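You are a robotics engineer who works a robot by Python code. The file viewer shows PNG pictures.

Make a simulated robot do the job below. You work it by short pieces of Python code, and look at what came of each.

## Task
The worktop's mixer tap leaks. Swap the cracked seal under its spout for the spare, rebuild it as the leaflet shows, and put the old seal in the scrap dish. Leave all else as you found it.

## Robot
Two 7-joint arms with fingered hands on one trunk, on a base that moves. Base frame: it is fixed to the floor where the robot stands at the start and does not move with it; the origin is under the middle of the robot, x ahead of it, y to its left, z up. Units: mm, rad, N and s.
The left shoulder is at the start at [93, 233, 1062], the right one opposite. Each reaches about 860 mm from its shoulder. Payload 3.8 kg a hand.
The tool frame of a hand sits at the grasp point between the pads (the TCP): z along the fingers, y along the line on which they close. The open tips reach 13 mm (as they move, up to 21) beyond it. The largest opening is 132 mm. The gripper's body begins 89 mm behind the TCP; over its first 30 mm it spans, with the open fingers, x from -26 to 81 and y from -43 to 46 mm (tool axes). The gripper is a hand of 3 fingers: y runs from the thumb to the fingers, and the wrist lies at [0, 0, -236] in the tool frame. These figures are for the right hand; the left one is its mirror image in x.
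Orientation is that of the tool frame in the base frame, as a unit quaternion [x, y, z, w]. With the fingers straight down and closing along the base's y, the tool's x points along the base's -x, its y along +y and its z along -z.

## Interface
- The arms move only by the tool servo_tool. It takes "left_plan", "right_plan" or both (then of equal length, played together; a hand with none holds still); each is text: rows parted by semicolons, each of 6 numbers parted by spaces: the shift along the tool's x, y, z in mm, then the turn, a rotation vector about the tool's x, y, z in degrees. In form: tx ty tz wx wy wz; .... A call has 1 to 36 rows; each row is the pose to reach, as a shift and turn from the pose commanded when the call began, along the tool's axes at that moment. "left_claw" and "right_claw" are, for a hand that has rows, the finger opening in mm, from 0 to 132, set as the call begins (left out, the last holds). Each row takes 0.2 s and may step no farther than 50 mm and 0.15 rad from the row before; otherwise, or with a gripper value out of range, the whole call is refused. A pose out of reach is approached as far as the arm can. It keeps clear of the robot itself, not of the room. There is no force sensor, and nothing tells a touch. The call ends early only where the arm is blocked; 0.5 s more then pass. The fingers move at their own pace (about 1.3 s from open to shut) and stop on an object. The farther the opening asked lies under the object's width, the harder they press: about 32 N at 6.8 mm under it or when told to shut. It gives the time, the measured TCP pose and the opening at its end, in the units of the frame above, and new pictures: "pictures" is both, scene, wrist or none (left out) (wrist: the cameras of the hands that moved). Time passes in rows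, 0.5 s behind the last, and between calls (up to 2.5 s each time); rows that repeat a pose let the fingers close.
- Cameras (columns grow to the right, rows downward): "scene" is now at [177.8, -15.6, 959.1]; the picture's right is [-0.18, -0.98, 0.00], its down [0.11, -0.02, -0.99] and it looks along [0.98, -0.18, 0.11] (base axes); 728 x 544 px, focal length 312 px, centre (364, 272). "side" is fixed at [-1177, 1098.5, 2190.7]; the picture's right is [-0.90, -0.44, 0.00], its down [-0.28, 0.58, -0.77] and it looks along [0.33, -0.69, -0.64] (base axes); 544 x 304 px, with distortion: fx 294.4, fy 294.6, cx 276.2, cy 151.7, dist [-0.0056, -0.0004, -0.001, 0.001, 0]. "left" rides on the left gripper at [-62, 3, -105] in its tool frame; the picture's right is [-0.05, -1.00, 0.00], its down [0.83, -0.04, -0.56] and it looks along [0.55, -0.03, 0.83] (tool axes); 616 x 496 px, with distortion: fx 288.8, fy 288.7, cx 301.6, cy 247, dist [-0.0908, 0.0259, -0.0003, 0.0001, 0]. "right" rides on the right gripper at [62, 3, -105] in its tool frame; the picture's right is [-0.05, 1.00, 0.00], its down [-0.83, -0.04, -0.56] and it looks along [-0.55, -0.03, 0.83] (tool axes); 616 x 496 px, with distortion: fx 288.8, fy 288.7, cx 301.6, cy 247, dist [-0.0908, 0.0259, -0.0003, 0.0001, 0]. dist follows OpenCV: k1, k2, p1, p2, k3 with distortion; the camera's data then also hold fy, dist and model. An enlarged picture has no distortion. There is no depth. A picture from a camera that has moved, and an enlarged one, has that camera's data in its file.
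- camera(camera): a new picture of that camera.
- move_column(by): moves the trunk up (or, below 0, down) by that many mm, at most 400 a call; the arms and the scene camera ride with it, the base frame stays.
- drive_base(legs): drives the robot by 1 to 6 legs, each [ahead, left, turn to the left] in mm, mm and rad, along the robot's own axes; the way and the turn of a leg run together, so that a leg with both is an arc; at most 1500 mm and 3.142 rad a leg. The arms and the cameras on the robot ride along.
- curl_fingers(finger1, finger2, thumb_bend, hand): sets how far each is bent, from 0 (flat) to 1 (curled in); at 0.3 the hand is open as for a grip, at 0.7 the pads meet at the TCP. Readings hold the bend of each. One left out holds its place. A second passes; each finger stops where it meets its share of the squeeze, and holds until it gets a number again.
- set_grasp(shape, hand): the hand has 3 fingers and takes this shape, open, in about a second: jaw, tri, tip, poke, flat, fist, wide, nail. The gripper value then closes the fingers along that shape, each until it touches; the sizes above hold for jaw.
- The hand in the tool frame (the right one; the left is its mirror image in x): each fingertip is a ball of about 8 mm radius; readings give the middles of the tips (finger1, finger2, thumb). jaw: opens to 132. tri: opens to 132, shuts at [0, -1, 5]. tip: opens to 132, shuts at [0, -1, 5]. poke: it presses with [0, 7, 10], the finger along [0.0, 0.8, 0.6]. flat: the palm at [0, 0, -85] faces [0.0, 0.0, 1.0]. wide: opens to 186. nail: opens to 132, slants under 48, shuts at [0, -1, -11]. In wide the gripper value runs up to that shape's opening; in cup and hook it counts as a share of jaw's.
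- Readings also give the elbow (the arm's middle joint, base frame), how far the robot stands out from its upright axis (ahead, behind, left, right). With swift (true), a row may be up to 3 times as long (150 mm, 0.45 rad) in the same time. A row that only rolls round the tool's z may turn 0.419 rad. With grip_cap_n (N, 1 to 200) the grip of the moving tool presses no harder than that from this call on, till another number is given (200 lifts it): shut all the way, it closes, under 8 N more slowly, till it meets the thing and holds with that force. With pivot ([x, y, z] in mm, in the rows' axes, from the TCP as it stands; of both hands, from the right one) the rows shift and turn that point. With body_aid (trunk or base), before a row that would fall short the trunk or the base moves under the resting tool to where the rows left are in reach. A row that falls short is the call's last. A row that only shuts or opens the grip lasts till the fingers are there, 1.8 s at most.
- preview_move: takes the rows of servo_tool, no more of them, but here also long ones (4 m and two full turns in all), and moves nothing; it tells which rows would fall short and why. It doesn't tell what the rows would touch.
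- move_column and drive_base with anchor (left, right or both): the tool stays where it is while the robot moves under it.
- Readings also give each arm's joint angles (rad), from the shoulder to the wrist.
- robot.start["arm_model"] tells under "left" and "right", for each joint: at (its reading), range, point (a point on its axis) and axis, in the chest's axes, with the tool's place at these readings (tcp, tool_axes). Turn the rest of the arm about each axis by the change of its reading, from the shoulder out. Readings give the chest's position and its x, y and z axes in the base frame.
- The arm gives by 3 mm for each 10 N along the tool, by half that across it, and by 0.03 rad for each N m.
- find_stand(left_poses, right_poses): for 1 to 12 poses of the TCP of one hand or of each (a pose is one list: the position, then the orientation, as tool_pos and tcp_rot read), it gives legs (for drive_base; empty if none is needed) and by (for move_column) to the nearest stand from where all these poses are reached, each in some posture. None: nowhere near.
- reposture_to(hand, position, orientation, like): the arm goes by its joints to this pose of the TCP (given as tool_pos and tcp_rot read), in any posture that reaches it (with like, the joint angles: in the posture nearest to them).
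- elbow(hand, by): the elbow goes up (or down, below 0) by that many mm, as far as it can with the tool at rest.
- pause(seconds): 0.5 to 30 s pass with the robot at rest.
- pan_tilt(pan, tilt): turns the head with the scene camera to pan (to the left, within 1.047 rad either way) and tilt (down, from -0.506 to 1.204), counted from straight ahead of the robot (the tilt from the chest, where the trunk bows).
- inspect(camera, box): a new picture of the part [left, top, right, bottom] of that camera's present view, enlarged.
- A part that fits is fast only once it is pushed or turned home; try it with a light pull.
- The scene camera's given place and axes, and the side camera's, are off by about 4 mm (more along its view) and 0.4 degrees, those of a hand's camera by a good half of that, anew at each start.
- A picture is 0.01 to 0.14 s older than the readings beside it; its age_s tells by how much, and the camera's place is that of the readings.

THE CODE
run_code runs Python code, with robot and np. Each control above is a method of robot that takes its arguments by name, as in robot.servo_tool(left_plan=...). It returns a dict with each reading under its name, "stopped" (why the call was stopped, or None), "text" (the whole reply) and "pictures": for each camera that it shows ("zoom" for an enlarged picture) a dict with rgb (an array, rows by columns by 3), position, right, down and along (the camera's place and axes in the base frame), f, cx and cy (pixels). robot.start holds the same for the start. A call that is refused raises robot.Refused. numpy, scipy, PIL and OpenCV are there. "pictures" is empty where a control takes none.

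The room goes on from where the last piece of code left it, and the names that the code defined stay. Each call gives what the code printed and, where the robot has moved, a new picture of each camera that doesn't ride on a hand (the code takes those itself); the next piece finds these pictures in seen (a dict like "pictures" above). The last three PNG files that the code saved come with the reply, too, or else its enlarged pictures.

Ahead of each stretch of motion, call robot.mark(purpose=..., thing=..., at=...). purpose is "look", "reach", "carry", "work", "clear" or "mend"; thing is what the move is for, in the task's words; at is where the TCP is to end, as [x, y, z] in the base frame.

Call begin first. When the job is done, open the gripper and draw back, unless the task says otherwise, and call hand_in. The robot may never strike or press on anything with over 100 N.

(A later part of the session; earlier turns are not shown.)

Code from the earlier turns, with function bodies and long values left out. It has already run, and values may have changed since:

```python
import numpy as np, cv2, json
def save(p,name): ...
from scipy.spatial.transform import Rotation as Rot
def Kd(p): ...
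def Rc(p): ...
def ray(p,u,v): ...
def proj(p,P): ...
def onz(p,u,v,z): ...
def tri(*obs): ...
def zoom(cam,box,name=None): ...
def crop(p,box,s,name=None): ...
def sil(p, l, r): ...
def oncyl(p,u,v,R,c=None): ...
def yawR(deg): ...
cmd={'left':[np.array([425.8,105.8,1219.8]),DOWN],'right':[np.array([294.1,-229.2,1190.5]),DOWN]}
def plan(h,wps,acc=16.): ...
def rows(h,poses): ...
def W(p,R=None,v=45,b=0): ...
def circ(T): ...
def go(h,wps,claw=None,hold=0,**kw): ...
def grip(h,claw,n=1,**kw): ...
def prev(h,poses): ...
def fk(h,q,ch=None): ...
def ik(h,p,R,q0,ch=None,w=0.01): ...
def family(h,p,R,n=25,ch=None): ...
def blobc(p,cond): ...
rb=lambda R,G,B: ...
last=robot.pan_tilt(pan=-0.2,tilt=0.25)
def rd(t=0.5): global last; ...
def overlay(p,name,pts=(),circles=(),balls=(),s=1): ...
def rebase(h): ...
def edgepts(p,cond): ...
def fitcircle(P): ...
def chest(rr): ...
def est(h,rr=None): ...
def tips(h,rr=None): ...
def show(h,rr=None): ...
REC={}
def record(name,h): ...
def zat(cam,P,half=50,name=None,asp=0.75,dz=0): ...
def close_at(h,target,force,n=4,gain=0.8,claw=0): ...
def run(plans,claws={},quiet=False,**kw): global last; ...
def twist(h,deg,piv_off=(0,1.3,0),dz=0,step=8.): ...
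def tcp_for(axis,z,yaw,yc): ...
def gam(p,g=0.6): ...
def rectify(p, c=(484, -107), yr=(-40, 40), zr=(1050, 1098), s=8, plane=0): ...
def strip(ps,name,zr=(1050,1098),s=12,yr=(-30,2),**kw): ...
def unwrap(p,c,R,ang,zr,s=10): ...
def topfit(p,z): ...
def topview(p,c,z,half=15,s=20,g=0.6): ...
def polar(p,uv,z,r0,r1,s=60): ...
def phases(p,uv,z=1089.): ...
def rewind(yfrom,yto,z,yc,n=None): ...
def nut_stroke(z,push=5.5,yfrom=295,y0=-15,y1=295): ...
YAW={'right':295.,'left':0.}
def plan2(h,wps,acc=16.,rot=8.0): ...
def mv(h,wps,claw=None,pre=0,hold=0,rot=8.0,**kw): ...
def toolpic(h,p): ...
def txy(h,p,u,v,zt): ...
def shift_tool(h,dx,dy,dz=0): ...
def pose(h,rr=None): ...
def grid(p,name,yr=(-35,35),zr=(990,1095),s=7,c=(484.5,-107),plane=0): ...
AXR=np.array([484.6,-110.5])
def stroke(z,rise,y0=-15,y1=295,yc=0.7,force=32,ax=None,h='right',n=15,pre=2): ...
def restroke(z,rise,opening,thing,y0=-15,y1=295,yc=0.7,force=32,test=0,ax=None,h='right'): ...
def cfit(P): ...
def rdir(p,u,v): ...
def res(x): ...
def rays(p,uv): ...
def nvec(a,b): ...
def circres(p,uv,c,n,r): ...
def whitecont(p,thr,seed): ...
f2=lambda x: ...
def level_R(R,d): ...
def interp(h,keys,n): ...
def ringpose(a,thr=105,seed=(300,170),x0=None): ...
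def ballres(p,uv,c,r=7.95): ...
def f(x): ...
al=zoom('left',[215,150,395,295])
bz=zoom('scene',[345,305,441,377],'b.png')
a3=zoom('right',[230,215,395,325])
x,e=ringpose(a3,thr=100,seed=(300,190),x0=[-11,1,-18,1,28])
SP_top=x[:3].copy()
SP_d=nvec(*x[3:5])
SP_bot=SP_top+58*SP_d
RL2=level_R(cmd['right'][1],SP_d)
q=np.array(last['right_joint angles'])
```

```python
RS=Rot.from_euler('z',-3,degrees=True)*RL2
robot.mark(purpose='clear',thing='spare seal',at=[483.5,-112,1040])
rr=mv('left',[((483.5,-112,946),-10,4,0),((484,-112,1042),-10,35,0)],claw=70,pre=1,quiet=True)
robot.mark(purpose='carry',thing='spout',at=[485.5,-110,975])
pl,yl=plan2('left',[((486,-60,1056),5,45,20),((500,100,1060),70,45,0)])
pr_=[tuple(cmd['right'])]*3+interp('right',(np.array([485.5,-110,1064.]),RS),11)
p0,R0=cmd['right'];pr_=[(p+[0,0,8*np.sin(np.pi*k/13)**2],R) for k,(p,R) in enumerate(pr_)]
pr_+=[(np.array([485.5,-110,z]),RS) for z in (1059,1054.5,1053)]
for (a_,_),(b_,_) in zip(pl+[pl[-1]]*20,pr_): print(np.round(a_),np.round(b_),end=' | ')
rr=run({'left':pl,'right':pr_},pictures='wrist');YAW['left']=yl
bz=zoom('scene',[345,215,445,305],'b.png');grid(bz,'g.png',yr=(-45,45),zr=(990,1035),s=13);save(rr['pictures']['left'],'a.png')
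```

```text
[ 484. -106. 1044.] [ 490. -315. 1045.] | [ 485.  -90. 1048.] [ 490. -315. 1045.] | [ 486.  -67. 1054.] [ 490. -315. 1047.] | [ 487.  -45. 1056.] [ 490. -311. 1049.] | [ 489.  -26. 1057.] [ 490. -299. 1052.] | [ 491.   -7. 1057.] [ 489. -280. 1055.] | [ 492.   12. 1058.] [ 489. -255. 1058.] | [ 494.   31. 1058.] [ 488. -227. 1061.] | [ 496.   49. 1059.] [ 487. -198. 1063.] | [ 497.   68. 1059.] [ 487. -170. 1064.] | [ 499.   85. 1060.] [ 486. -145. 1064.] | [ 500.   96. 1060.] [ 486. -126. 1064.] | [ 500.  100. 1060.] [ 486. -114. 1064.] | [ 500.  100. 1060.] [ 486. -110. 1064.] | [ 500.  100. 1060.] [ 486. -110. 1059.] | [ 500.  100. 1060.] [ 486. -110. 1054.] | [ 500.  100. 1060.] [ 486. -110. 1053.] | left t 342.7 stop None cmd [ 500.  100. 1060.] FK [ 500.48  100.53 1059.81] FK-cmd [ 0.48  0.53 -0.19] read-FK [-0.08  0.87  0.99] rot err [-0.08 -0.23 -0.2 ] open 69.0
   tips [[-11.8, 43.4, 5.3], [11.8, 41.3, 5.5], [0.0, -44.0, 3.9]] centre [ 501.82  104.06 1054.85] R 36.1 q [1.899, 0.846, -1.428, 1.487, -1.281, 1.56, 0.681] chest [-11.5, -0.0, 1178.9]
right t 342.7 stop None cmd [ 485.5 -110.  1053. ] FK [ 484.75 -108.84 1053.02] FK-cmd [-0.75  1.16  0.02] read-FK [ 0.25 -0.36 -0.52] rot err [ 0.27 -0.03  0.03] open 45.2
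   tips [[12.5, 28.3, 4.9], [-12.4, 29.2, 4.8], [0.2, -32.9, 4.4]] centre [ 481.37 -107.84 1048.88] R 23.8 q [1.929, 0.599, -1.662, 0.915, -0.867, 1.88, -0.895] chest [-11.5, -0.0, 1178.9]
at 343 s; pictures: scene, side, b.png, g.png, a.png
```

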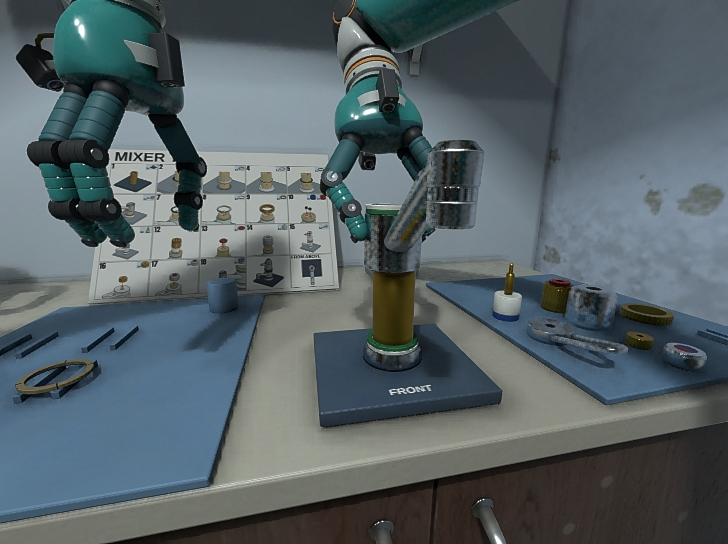

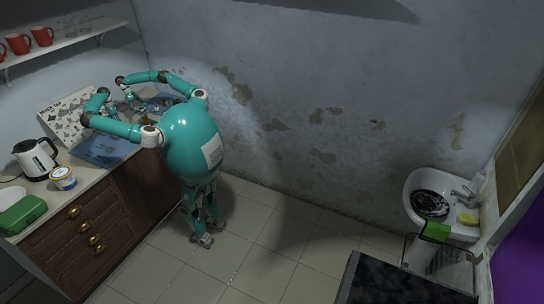

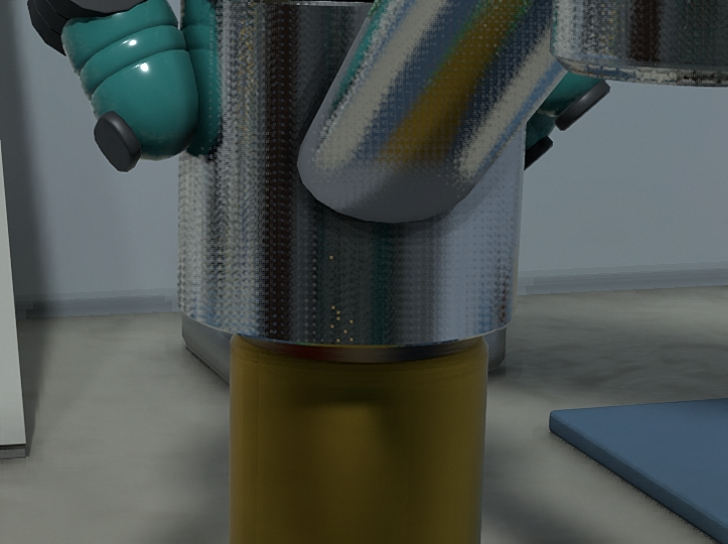

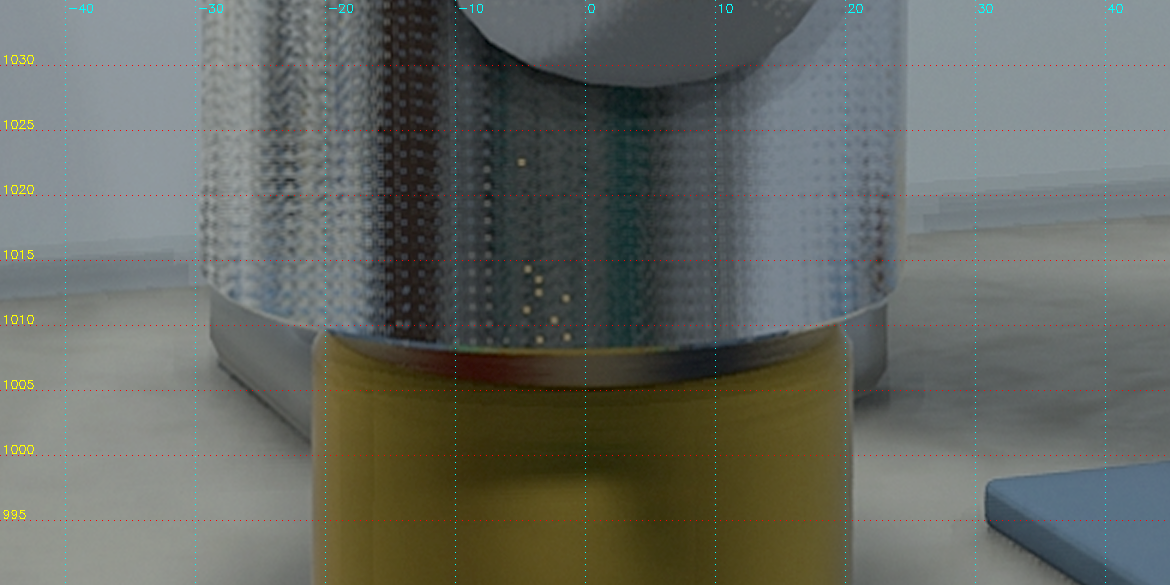

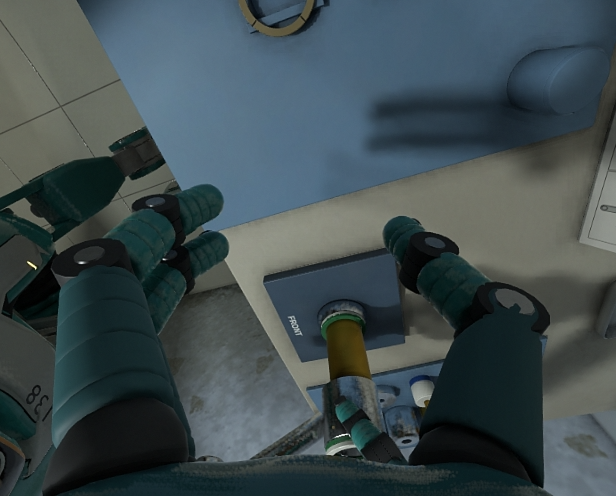

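```python
zl=zoom('left',[285,320,425,460],'a.png');grid(zl,'g.png',yr=(-50,50),zr=(945,1085),s=7,c=(486.5,-111.5));print(zl['position'])
```

```text
[ 519.8  160.2 1163.2]
at 343 s; pictures: a.png, g.png
```

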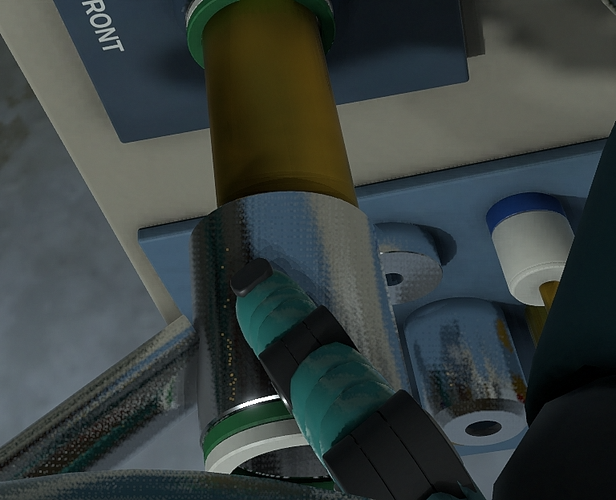

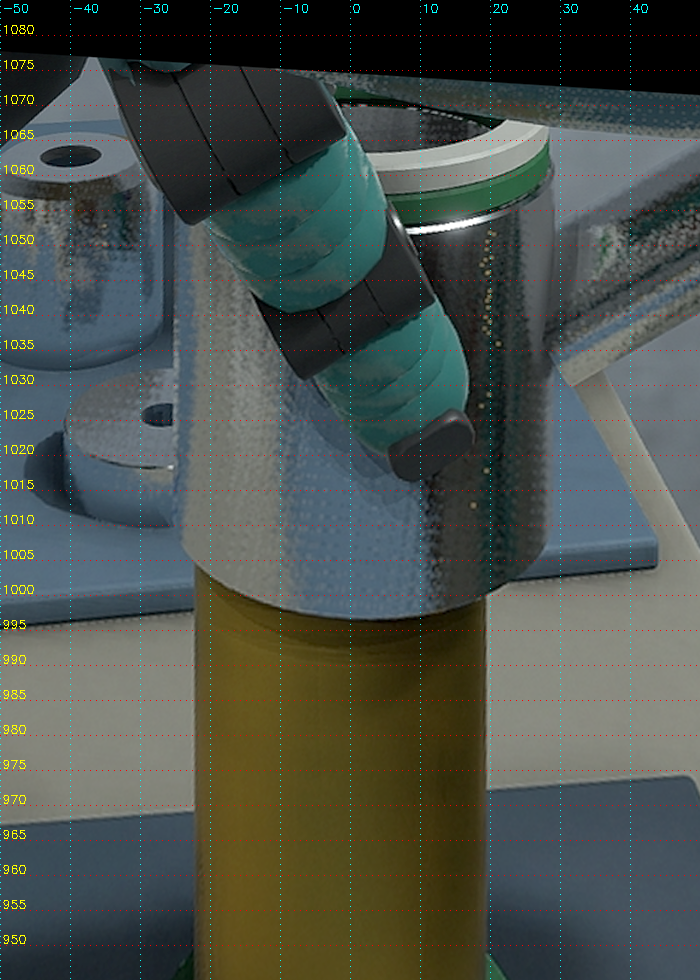

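```python
pth=[(np.array([487,-111.8,1053]),RS),(np.array([488.3,-113.2,1052.5]),RS)]+[(np.array([488.3,-113.2,z]),RS) for z in (1051,1049,1046.5,1043.5,1040,1036)]
rr=run({'right':pth},pictures='wrist')
bz=zoom('scene',[340,195,450,305],'b.png');zl=zoom('left',[285,320,425,460]);grid(zl,'g.png',yr=(-50,50),zr=(965,1075),s=7,c=(486.5,-111.5));a3=zoom('right',[230,215,395,325],'a.png')
```

```text
right t 344.7 stop None cmd [ 488.3 -113.2 1036. ] FK [ 487.78 -112.28 1036.77] FK-cmd [-0.52  0.92  0.77] read-FK [ 0.02 -0.32 -0.97] rot err [0.38 0.02 0.23] open 45.4
   tips [[12.5, 28.3, 4.9], [-12.4, 29.2, 4.8], [0.2, -32.9, 4.4]] centre [ 484.36 -111.28 1032.61] R 23.8 q [1.901, 0.593, -1.665, 0.906, -0.885, 1.862, -0.916] chest [-11.8, 0.3, 1178.9]
at 345 s; pictures: scene, side, b.png, g.png, a.png
```

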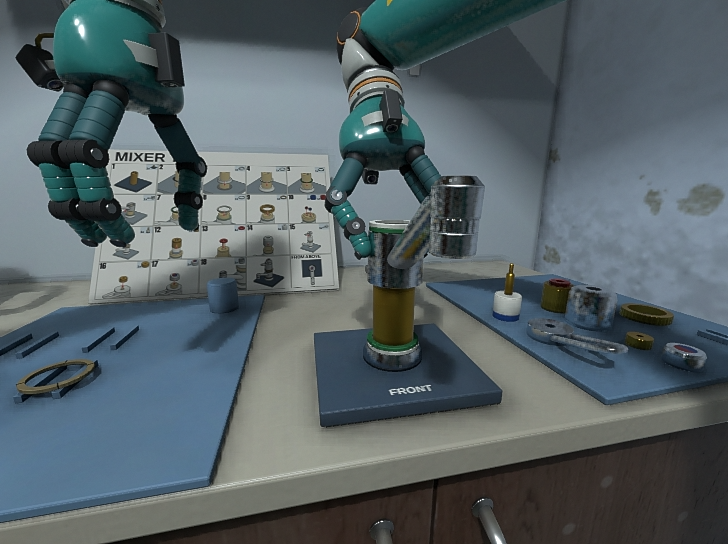

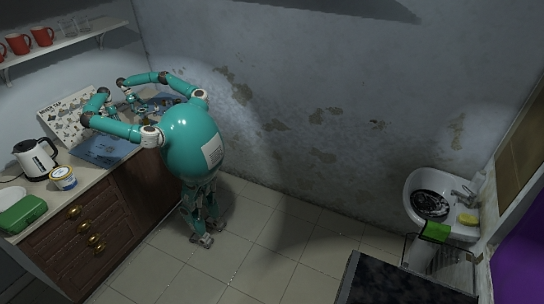

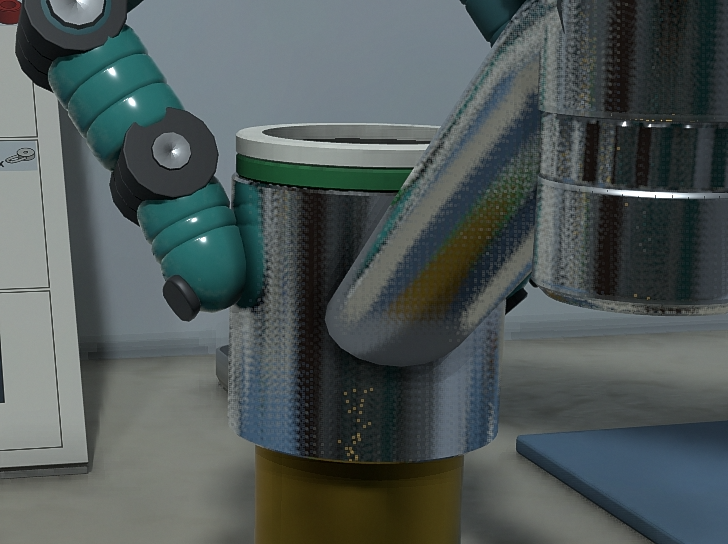

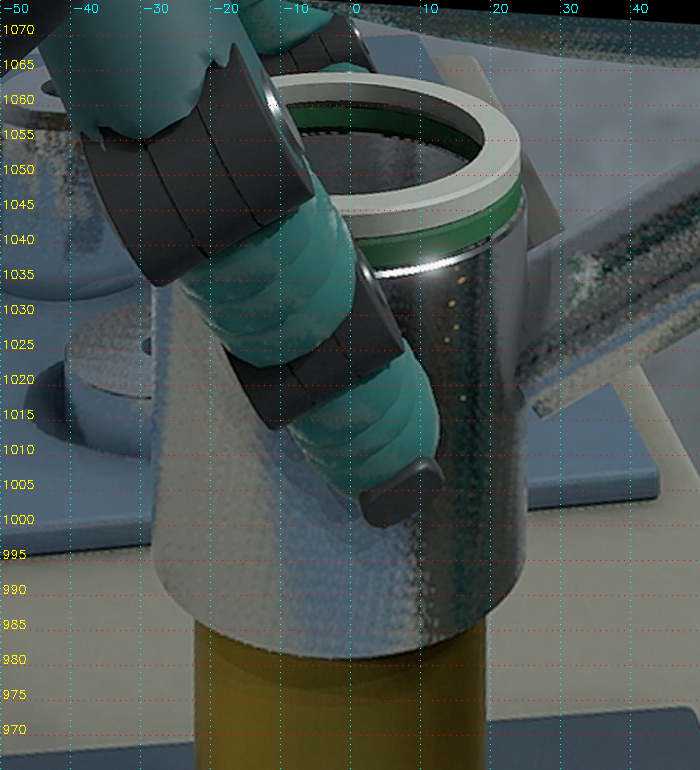

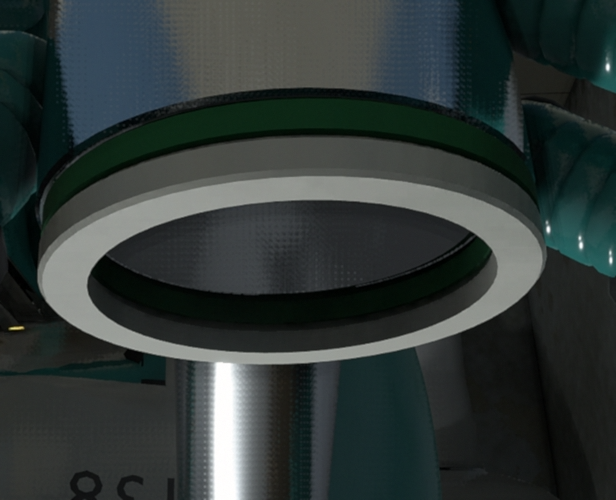

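```python
zs_=[1033,1027,1019,1011,1005,1001,998,995,992,989,986,982.5,979.5,977,975.5]
rr=run({'right':[(np.array([488.3,-112.6,z]),RS) for z in zs_]},pictures='wrist')
bz=zoom('scene',[335,245,505,372],'b.png');grid(bz,'g.png',yr=(-45,45),zr=(915,1025),s=8);zl=zoom('left',[285,290,425,430],'a.png')
```

```text
right t 347.9 stop None cmd [ 488.3 -112.6  975.5] FK [ 487.72 -112.19  977.66] FK-cmd [-0.58  0.41  2.16] read-FK [1.78 0.19 0.14] rot err [0.35 0.06 0.12] open 45.4
   tips [[12.5, 28.3, 4.9], [-11.8, 28.1, 3.9], [0.2, -32.9, 4.4]] centre [ 486.3  -110.79  973.67] R 23.5 q [1.812, 0.569, -1.677, 0.922, -0.93, 1.77, -0.925] chest [-11.8, -0.0, 1179.0]
at 348 s; pictures: scene, side, b.png, g.png, a.png
```

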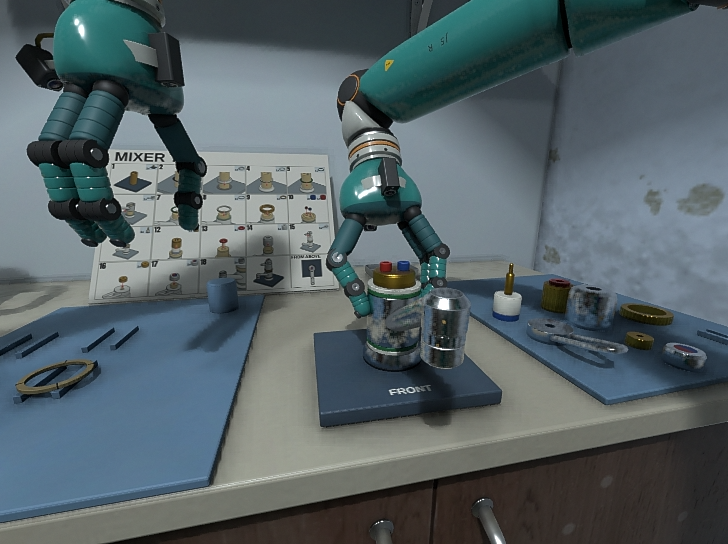

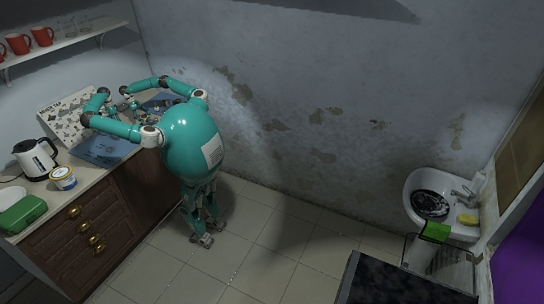

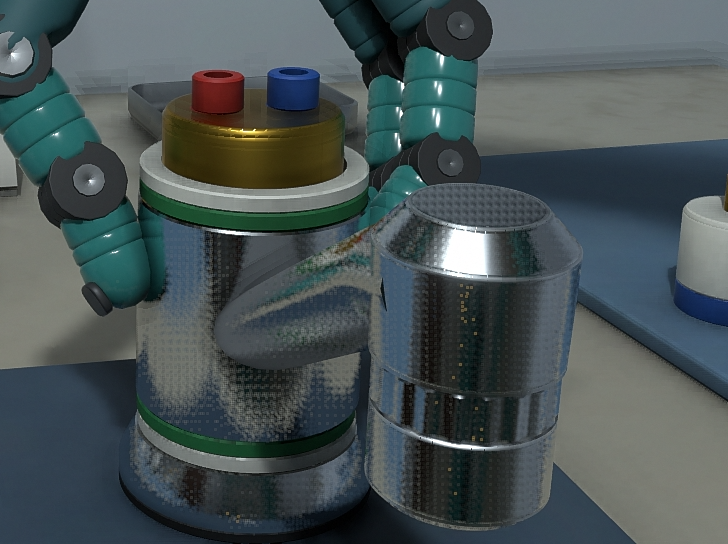

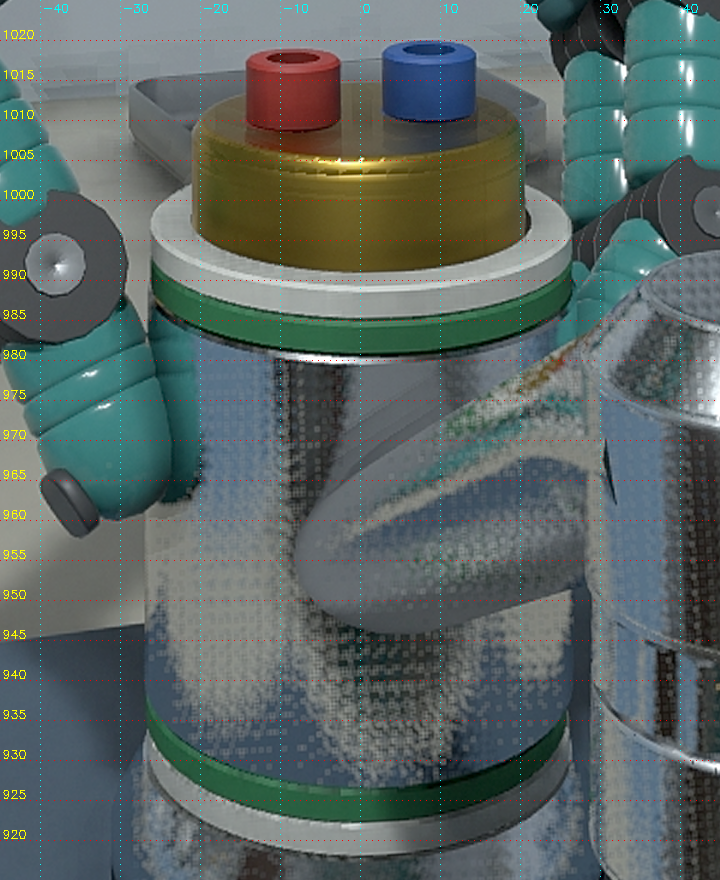

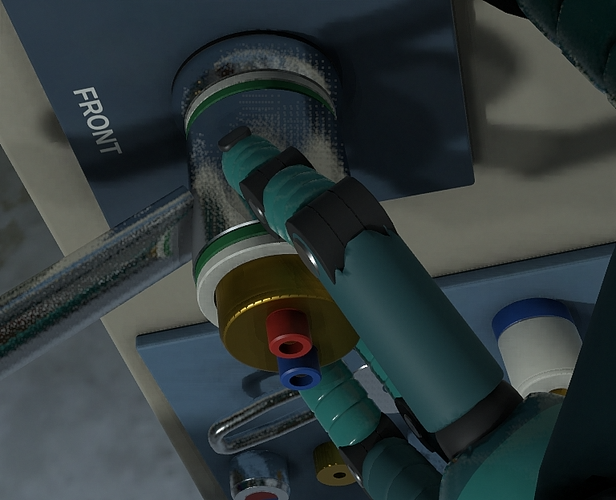

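```python
hd=onz(bz,478,205,1030);h0=np.degrees(np.arctan2(-(hd[1]+107),-(hd[0]-484.5)));print(hd,h0)
robot.mark(purpose='work',thing='spout',at=[488,-112.6,972])
p0,R0=cmd['right'];c=p0+[-0.8,0,0];dy=2.0-h0
ps=[]
for t,dz in [(0.3,1),(0.7,1),(1,0.5),(1,-2),(1,-4),(1,-4)]:
    Q=Rot.from_euler('z',dy*t,degrees=True);ps.append((c+Q.apply(p0-c)+[0,0,dz],Q*R0))
rr=run({'right':ps})
bz=zoom('scene',[335,245,505,372],'b.png');grid(bz,'g.png',yr=(-45,45),zr=(915,1025),s=8)
```

```text
[ 353.09  -96.69 1030.  ] -4.486547171379341
right t 349.6 stop None cmd [ 488.29 -112.51  971.5 ] FK [ 487.51 -110.38  976.16] FK-cmd [-0.78  2.13  4.66] read-FK [ 1.99  0.48 -1.46] rot err [ 0.13 -0.6  -0.14] open 43.1
   tips [[12.4, 26.3, 4.0], [-11.5, 29.1, 5.4], [0.5, -28.7, 2.1]] centre [ 482.5  -111.57  972.63] R 21.6 q [1.819, 0.539, -1.681, 0.911, -0.97, 1.784, -1.012] chest [-13.4, -0.0, 1179.5]
at 350 s; pictures: scene, side, b.png, g.png
```

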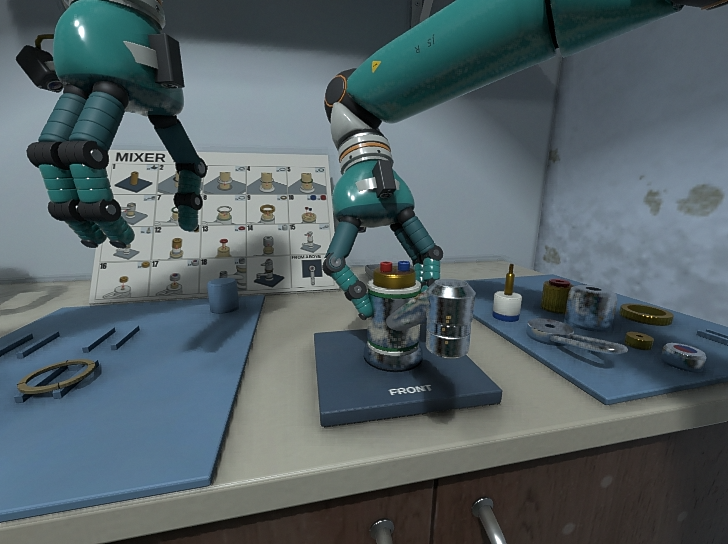

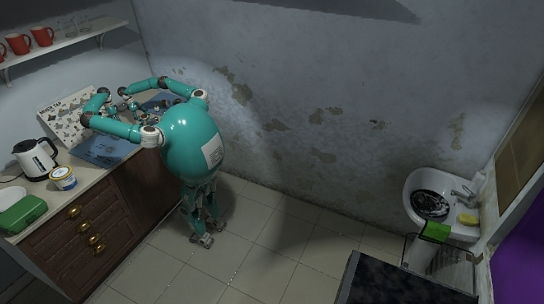

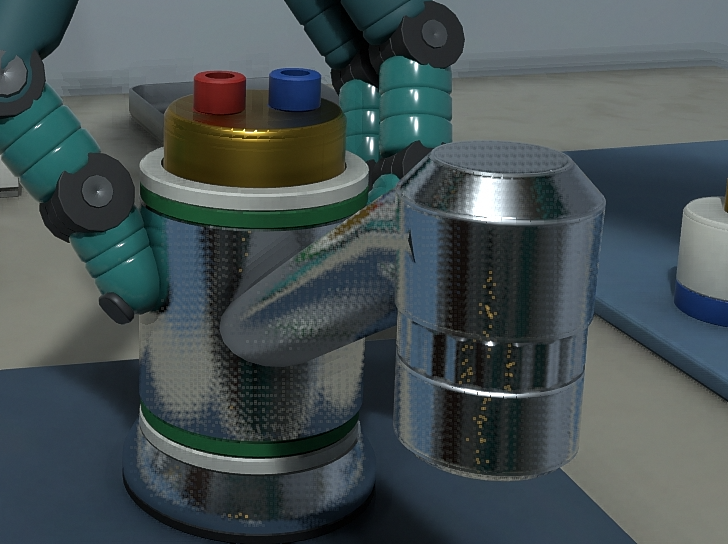

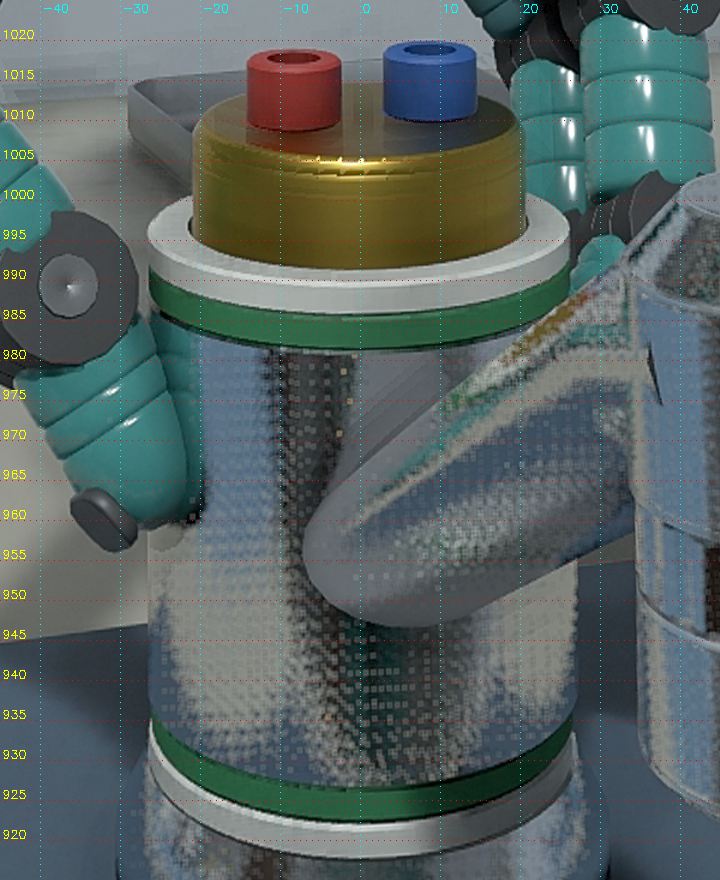

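```python
robot.mark(purpose='clear',thing='spout',at=[488,-112,1045])
p0,R0=cmd['right']
ps=[(p0+[0,0,dz],R0) for dz in (4,6,7)]
y0=187.0;Rx=(R0*yawR(y0).inv()).as_rotvec()
save_cmd=[p0.copy(),R0];cmd['right']=[p0+[0,0,7],yawR(y0)];YAW['right']=y0
c_,r_=(-1.55,1.18)
tgt=np.array([530,-505,950.])+yawR(240).apply([-1.0,0.5,0])
pp,yy=plan2('right',[((487,-113,1062),y0,35,25),((505,-300,1050),210,45,60),((tgt[0],tgt[1],1020),240,45,45),(tgt,240,30,0)],rot=6.5)
cmd['right']=save_cmd
out=[]
for p,R in pp:
    s_=np.clip((-113-p[1])/300+np.clip((p[2]-1020)/200,0,0.15)*(p[1]>-150)+0.15*(p[1]<=-150),0,1)
    out.append((p,Rot.from_rotvec(Rx*(1-s_))*R))
ps+=out
print(len(ps),[round(np.degrees((a_[1].inv()*b_[1]).magnitude()),1) for a_,b_ in zip(ps,ps[1:])])
prev('right',ps)
k=3+next(i for i,(p,R) in enumerate(out) if p[2]>1040)
rr=run({'right':ps},{'right':68},pictures='wrist');YAW['right']=240
robot.mark(purpose='reach',thing='brass ring nut',at=[tgt[0],tgt[1],922])
a=zoom('right',[170,100,440,340],'a.png');bz=zoom('scene',[335,245,505,372],'b.png');grid(bz,'g.png',yr=(-45,45),zr=(915,1025),s=8)
```

```text
18 [np.float64(0.0), np.float64(0.0), np.float64(0.0), np.float64(0.0), np.float64(4.0), np.float64(5.8), np.float64(6.5), np.float64(6.5), np.float64(6.6), np.float64(6.9), np.float64(7.1), np.float64(6.2), np.float64(6.2), np.float64(5.9), np.float64(2.4), np.float64(0.1), np.float64(0.0)]
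right every row is in reach
right fingertips at the last pose, as now bent (base frame): [[559.0, -509.0, 946.0], [548.0, -531.0, 945.0], [504.0, -492.0, 948.0]]
right t 353.7 stop None cmd [ 529.93 -506.12  950.  ] FK [ 529.79 -507.77  948.63] FK-cmd [-0.14 -1.65 -1.37] read-FK [0.41 0.67 1.57] rot err [ 0.21  0.06 -0.34] open 68.5
   tips [[12.3, 42.4, 4.5], [-12.0, 42.1, 5.3], [-0.3, -42.7, 4.2]] centre [ 530.68 -507.5   943.92] R 35.3 q [1.55, 1.312, -1.583, 1.04, -1.264, 1.382, -2.595] chest [-11.7, -1.0, 1178.3]
at 354 s; pictures: scene, side, a.png, b.png, g.png
```

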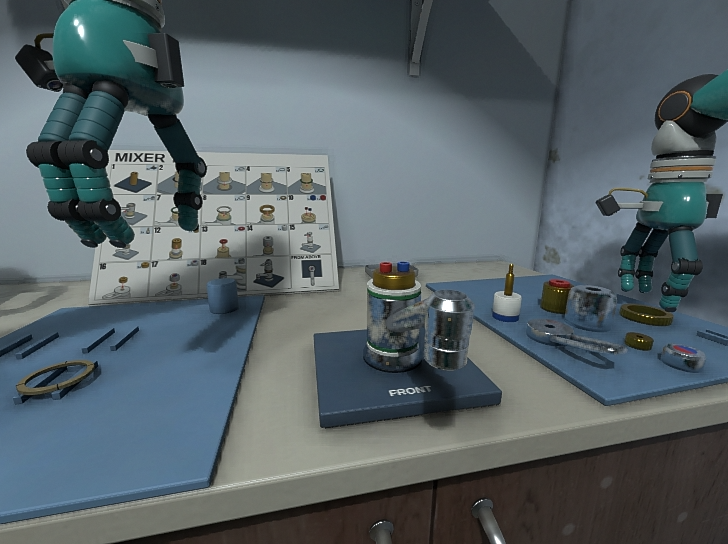

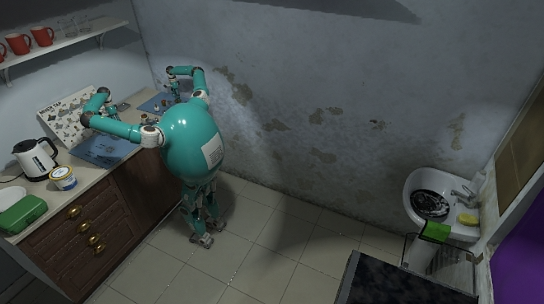

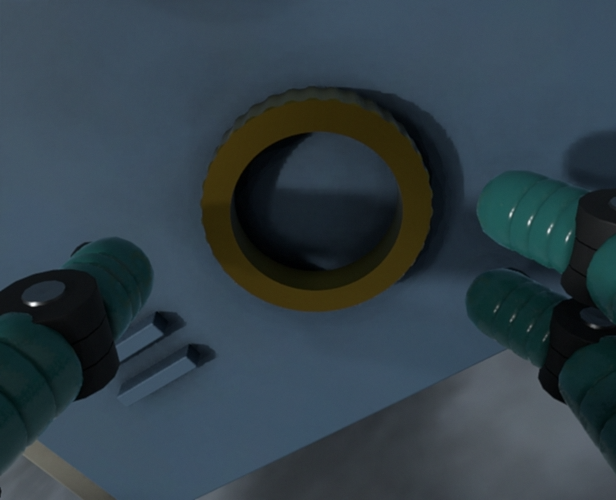

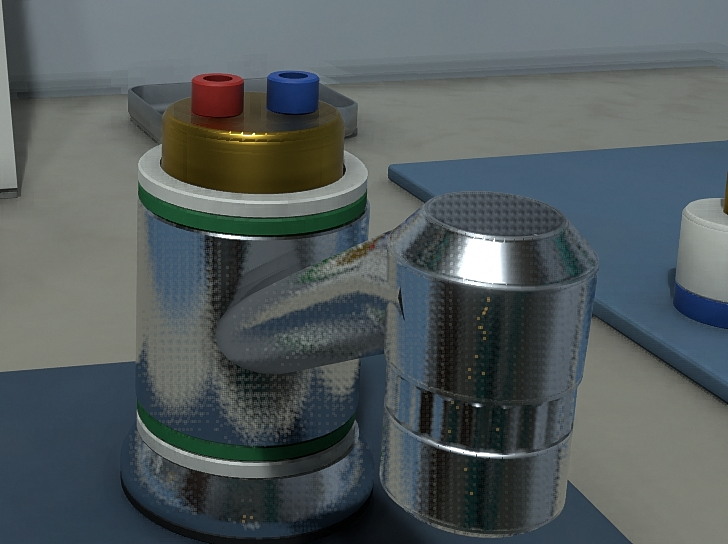

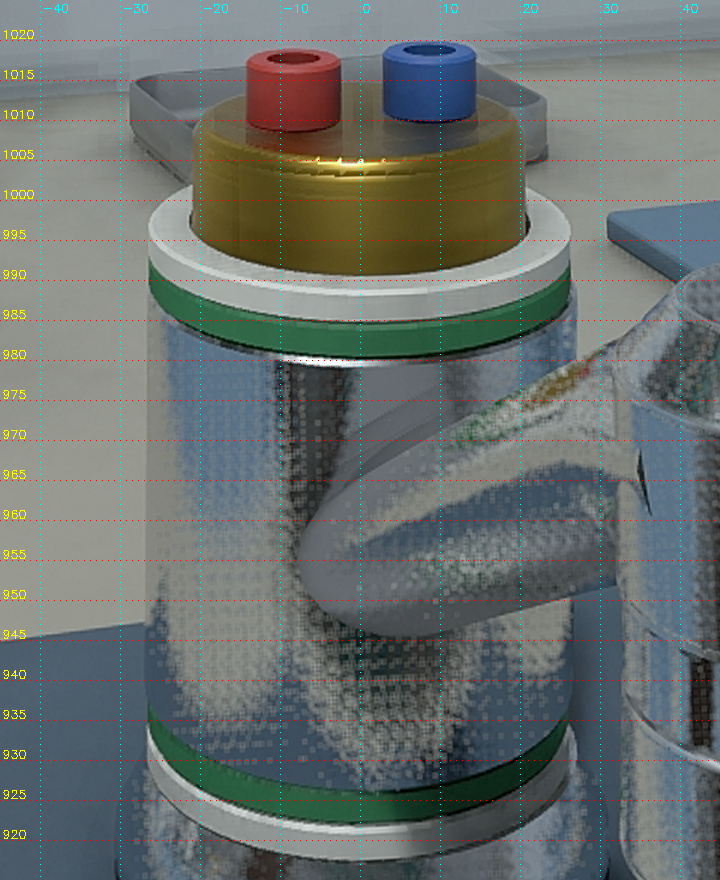

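```python
P,R=est('right')
c,r=cfit([txy('right',a,u,v,P[2]-919.3) for u,v in [(202,208),(433,205),(318,311),(318,99)]]);print(c,r)
p=shift_tool('right',c[0],c[1]-0.6);p[2]=921.8
rr=mv('right',[(p,240,14,0)])
rr=run({'right':[(p+[0,0,0.2],yawR(240))]},{'right':0},grip_cap_n=15,pictures='wrist')
robot.mark(purpose='carry',thing='brass ring nut',at=[AXR[0],AXR[1],1016])
rr=mv('right',[(p+[0,0,25],240,12,0)],pictures='wrist')
a=zoom('right',[170,130,440,370],'a.png');zat('scene',[530,-505,935],40,'b.png')
```

```text
[1.18 2.  ] 28.82219089425554
right t 354.7 stop None cmd [ 531.73 -505.79  921.8 ] FK [ 531.27 -506.96  921.68] FK-cmd [-0.46 -1.17 -0.12] read-FK [-0.57  0.66  0.72] rot err [0.15 0.02 0.16] open 68.4
   tips [[12.3, 42.4, 4.5], [-12.0, 42.1, 5.3], [-0.3, -42.7, 4.2]] centre [ 532.16 -506.69  916.99] R 35.4 q [1.501, 1.286, -1.581, 1.026, -1.267, 1.333, -2.606] chest [-11.9, -0.9, 1178.3]
right t 356.0 stop None cmd [ 531.73 -505.79  922.  ] FK [ 531.3  -507.13  921.61] FK-cmd [-0.43 -1.34 -0.39] read-FK [-0.4   0.83  0.49] rot err [ 0.07 -0.1   0.18] open 50.5
   tips [[11.7, 33.0, 5.5], [-12.1, 34.5, 4.7], [0.3, -32.7, 3.9]] centre [ 531.57 -509.84  916.92] R 26.4 q [1.501, 1.288, -1.581, 1.03, -1.269, 1.33, -2.604] chest [-11.9, -0.9, 1178.3]
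right t 357.0 stop None cmd [ 531.73 -505.79  946.8 ] FK [ 530.82 -506.24  949.42] FK-cmd [-0.92 -0.45  2.62] read-FK [ 1.48 -0.46 -1.52] rot err [0.24 0.03 0.17] open 49.5
   tips [[11.7, 33.0, 5.5], [-12.1, 34.5, 4.7], [0.3, -32.7, 3.9]] centre [ 531.08 -508.94  944.69] R 26.4 q [1.581, 1.311, -1.628, 1.037, -1.239, 1.368, -2.609] chest [-11.6, -0.1, 1179.1]
at 357 s; pictures: scene, side, a.png, b.png
```

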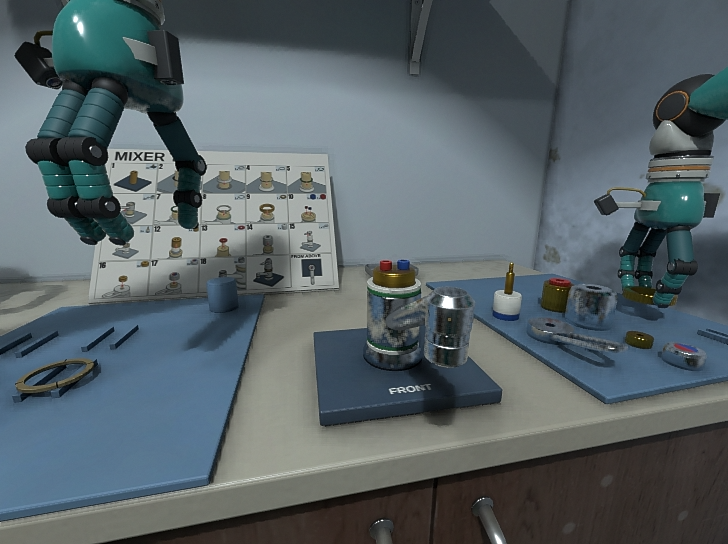

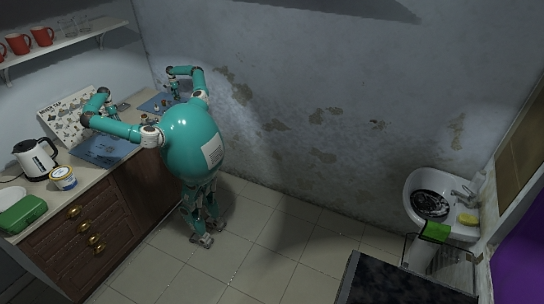

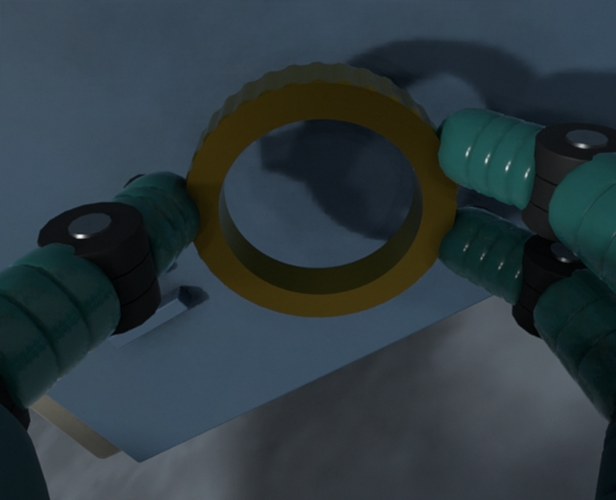

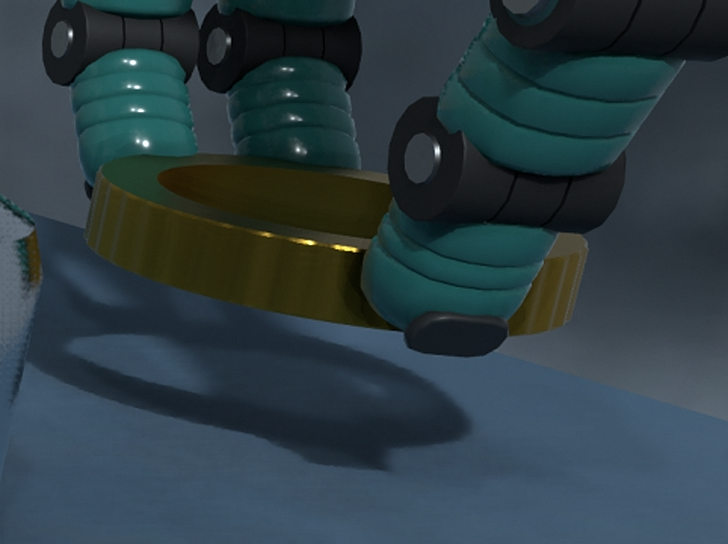

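```python
pt,_=tcp_for(AXR,1028.5,295,1.3)
wps=[((530,-500,1030),240,45,50),((492,-165,1050),288,45,30),(pt+[0,0,14],295,30,8),(pt,295,10,0)]
ps,_=plan2('right',wps);prev('right',ps)
rr=mv('right',wps,pictures='wrist')
a=zoom('right',[215,165,400,315],'a.png');bz=zoom('scene',[345,230,445,305]);grid(bz,'g.png',yr=(-45,45),zr=(985,1035),s=12)
zl=zoom('left',[295,330,405,430]);grid(zl,'b.png',yr=(-45,45),zr=(975,1045),s=9,c=(486.5,-111.5))
```

```text
right every row is in reach
right fingertips at the last pose, as now bent (base frame): [[508.0, -86.0, 1023.0], [520.0, -107.0, 1023.0], [453.0, -125.0, 1024.0]]
right t 360.2 stop None cmd [ 483.42 -111.05 1028.5 ] FK [ 483.26 -108.8  1028.13] FK-cmd [-0.16  2.25 -0.37] read-FK [ 0.64 -0.8  -1.33] rot err [0.24 0.09 0.05] open 49.4
   tips [[11.7, 33.0, 5.5], [-11.5, 34.3, 5.4], [0.2, -32.2, 4.0]] centre [ 485.55 -109.56 1023.17] R 26.0 q [1.866, 0.89, -1.48, 1.597, -1.293, 1.478, -2.505] chest [-13.1, 0.6, 1179.0]
at 360 s; pictures: scene, side, a.png, g.png, b.png
```

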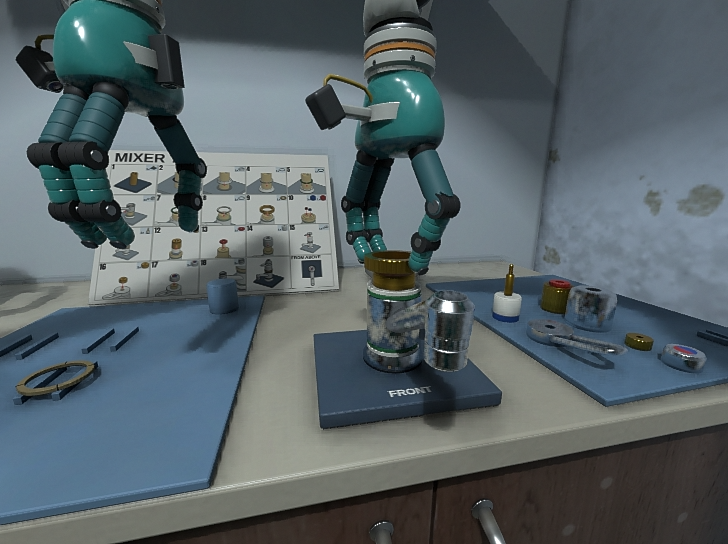

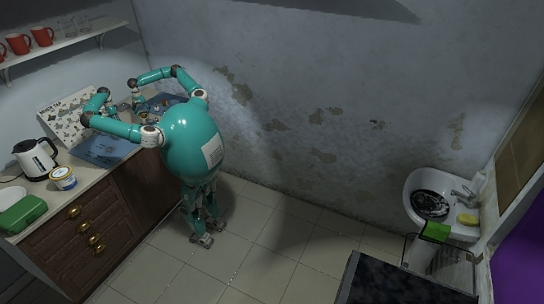

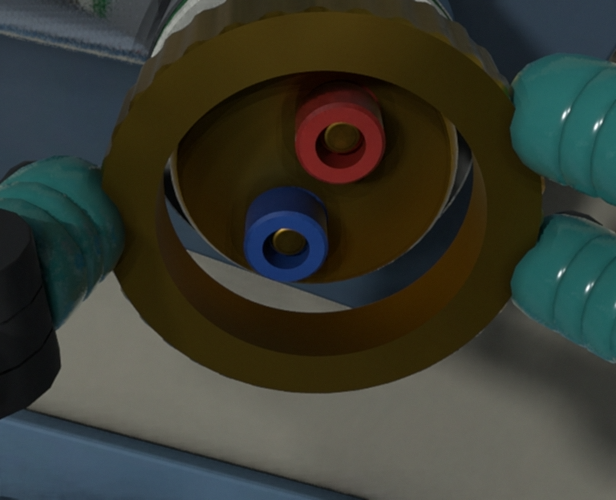

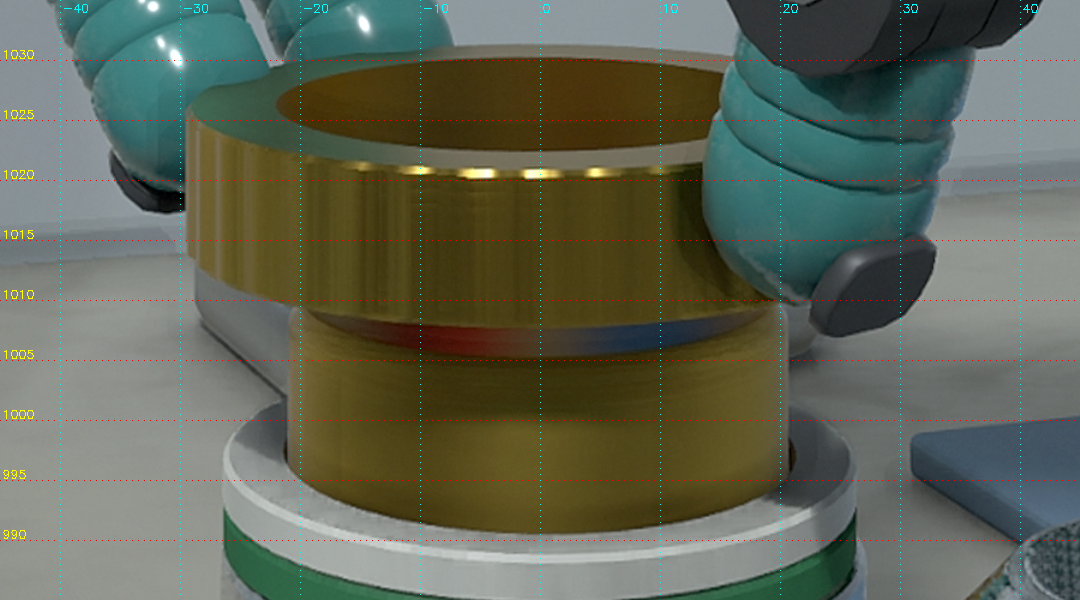

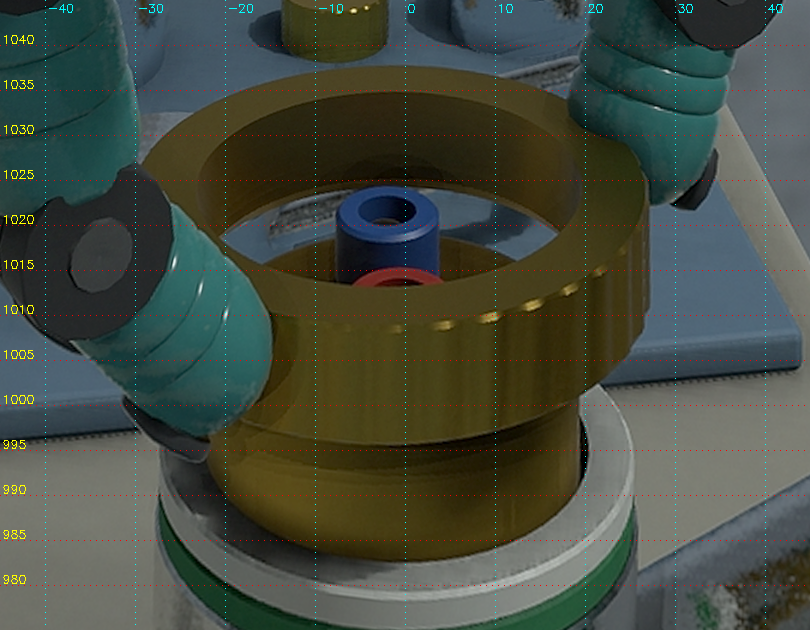

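```python
AXc=AXR+np.array([-0.5,-0.6])
rr=mv('right',[(tcp_for(AXc,1026,295,1.3)[0],295,4,0),(tcp_for(AXc,1014.2,295,1.3)[0],295,4,0)])
b0=zoom('scene',[335,225,465,322])
robot.mark(purpose='work',thing='brass ring nut',at=[AXR[0],AXR[1],1010])
def cw(z0,z1,y0,y1,ax,yc,h='right',**kw):
    n=int(np.ceil(abs(y1-y0)/22.8))+1;ts=(np.arange(1,n+1)/n);ts=np.interp(ts,[0,1/n,2/n,1],[0,0.4/n,1.3/n,1])
    rr=run({h:[tcp_for(ax,z0+(z1-z0)*t,y0+(y1-y0)*t,yc) for t in ts]},**kw);YAW[h]=y1;return rr
rr=cw(1014.2,1012.9,295,-15,AXc,1.3,grip_cap_n=20)
b1=zoom('scene',[335,225,465,322],'c.png')
strip([REC['ring_img0'][1],b0,b1],'s.png',zr=(975,1022),s=12,yr=(-32,2))
```

```text
right t 361.4 stop None cmd [ 482.92 -111.65 1014.2 ] FK [ 486.   -110.9  1014.28] FK-cmd [3.07 0.75 0.08] read-FK [-2.6   0.3  -0.48] rot err [ 0.34 -0.06 -0.11] open 49.4
   tips [[11.7, 33.0, 5.5], [-12.0, 34.9, 5.3], [0.2, -32.2, 4.0]] centre [ 488.89 -112.52 1009.39] R 26.3 q [1.866, 0.895, -1.513, 1.614, -1.299, 1.438, -2.499] chest [-9.7, -0.0, 1178.2]
right t 364.8 stop None cmd [ 483.76 -112.36 1012.9 ] FK [ 484.81 -110.34 1013.81] FK-cmd [1.05 2.02 0.91] read-FK [-1.51 -2.16 -0.61] rot err [ 0.2  -0.34 -0.08] open 49.5
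   tips [[12.6, 32.3, 4.5], [-12.0, 34.1, 4.8], [0.2, -32.2, 4.0]] centre [ 487.21 -109.24 1009.44] R 25.9 q [2.327, 0.778, -2.204, 1.62, -0.831, 1.026, 2.683] chest [-9.2, 1.7, 1177.9]
at 365 s; pictures: scene, side, c.png, s.png
```

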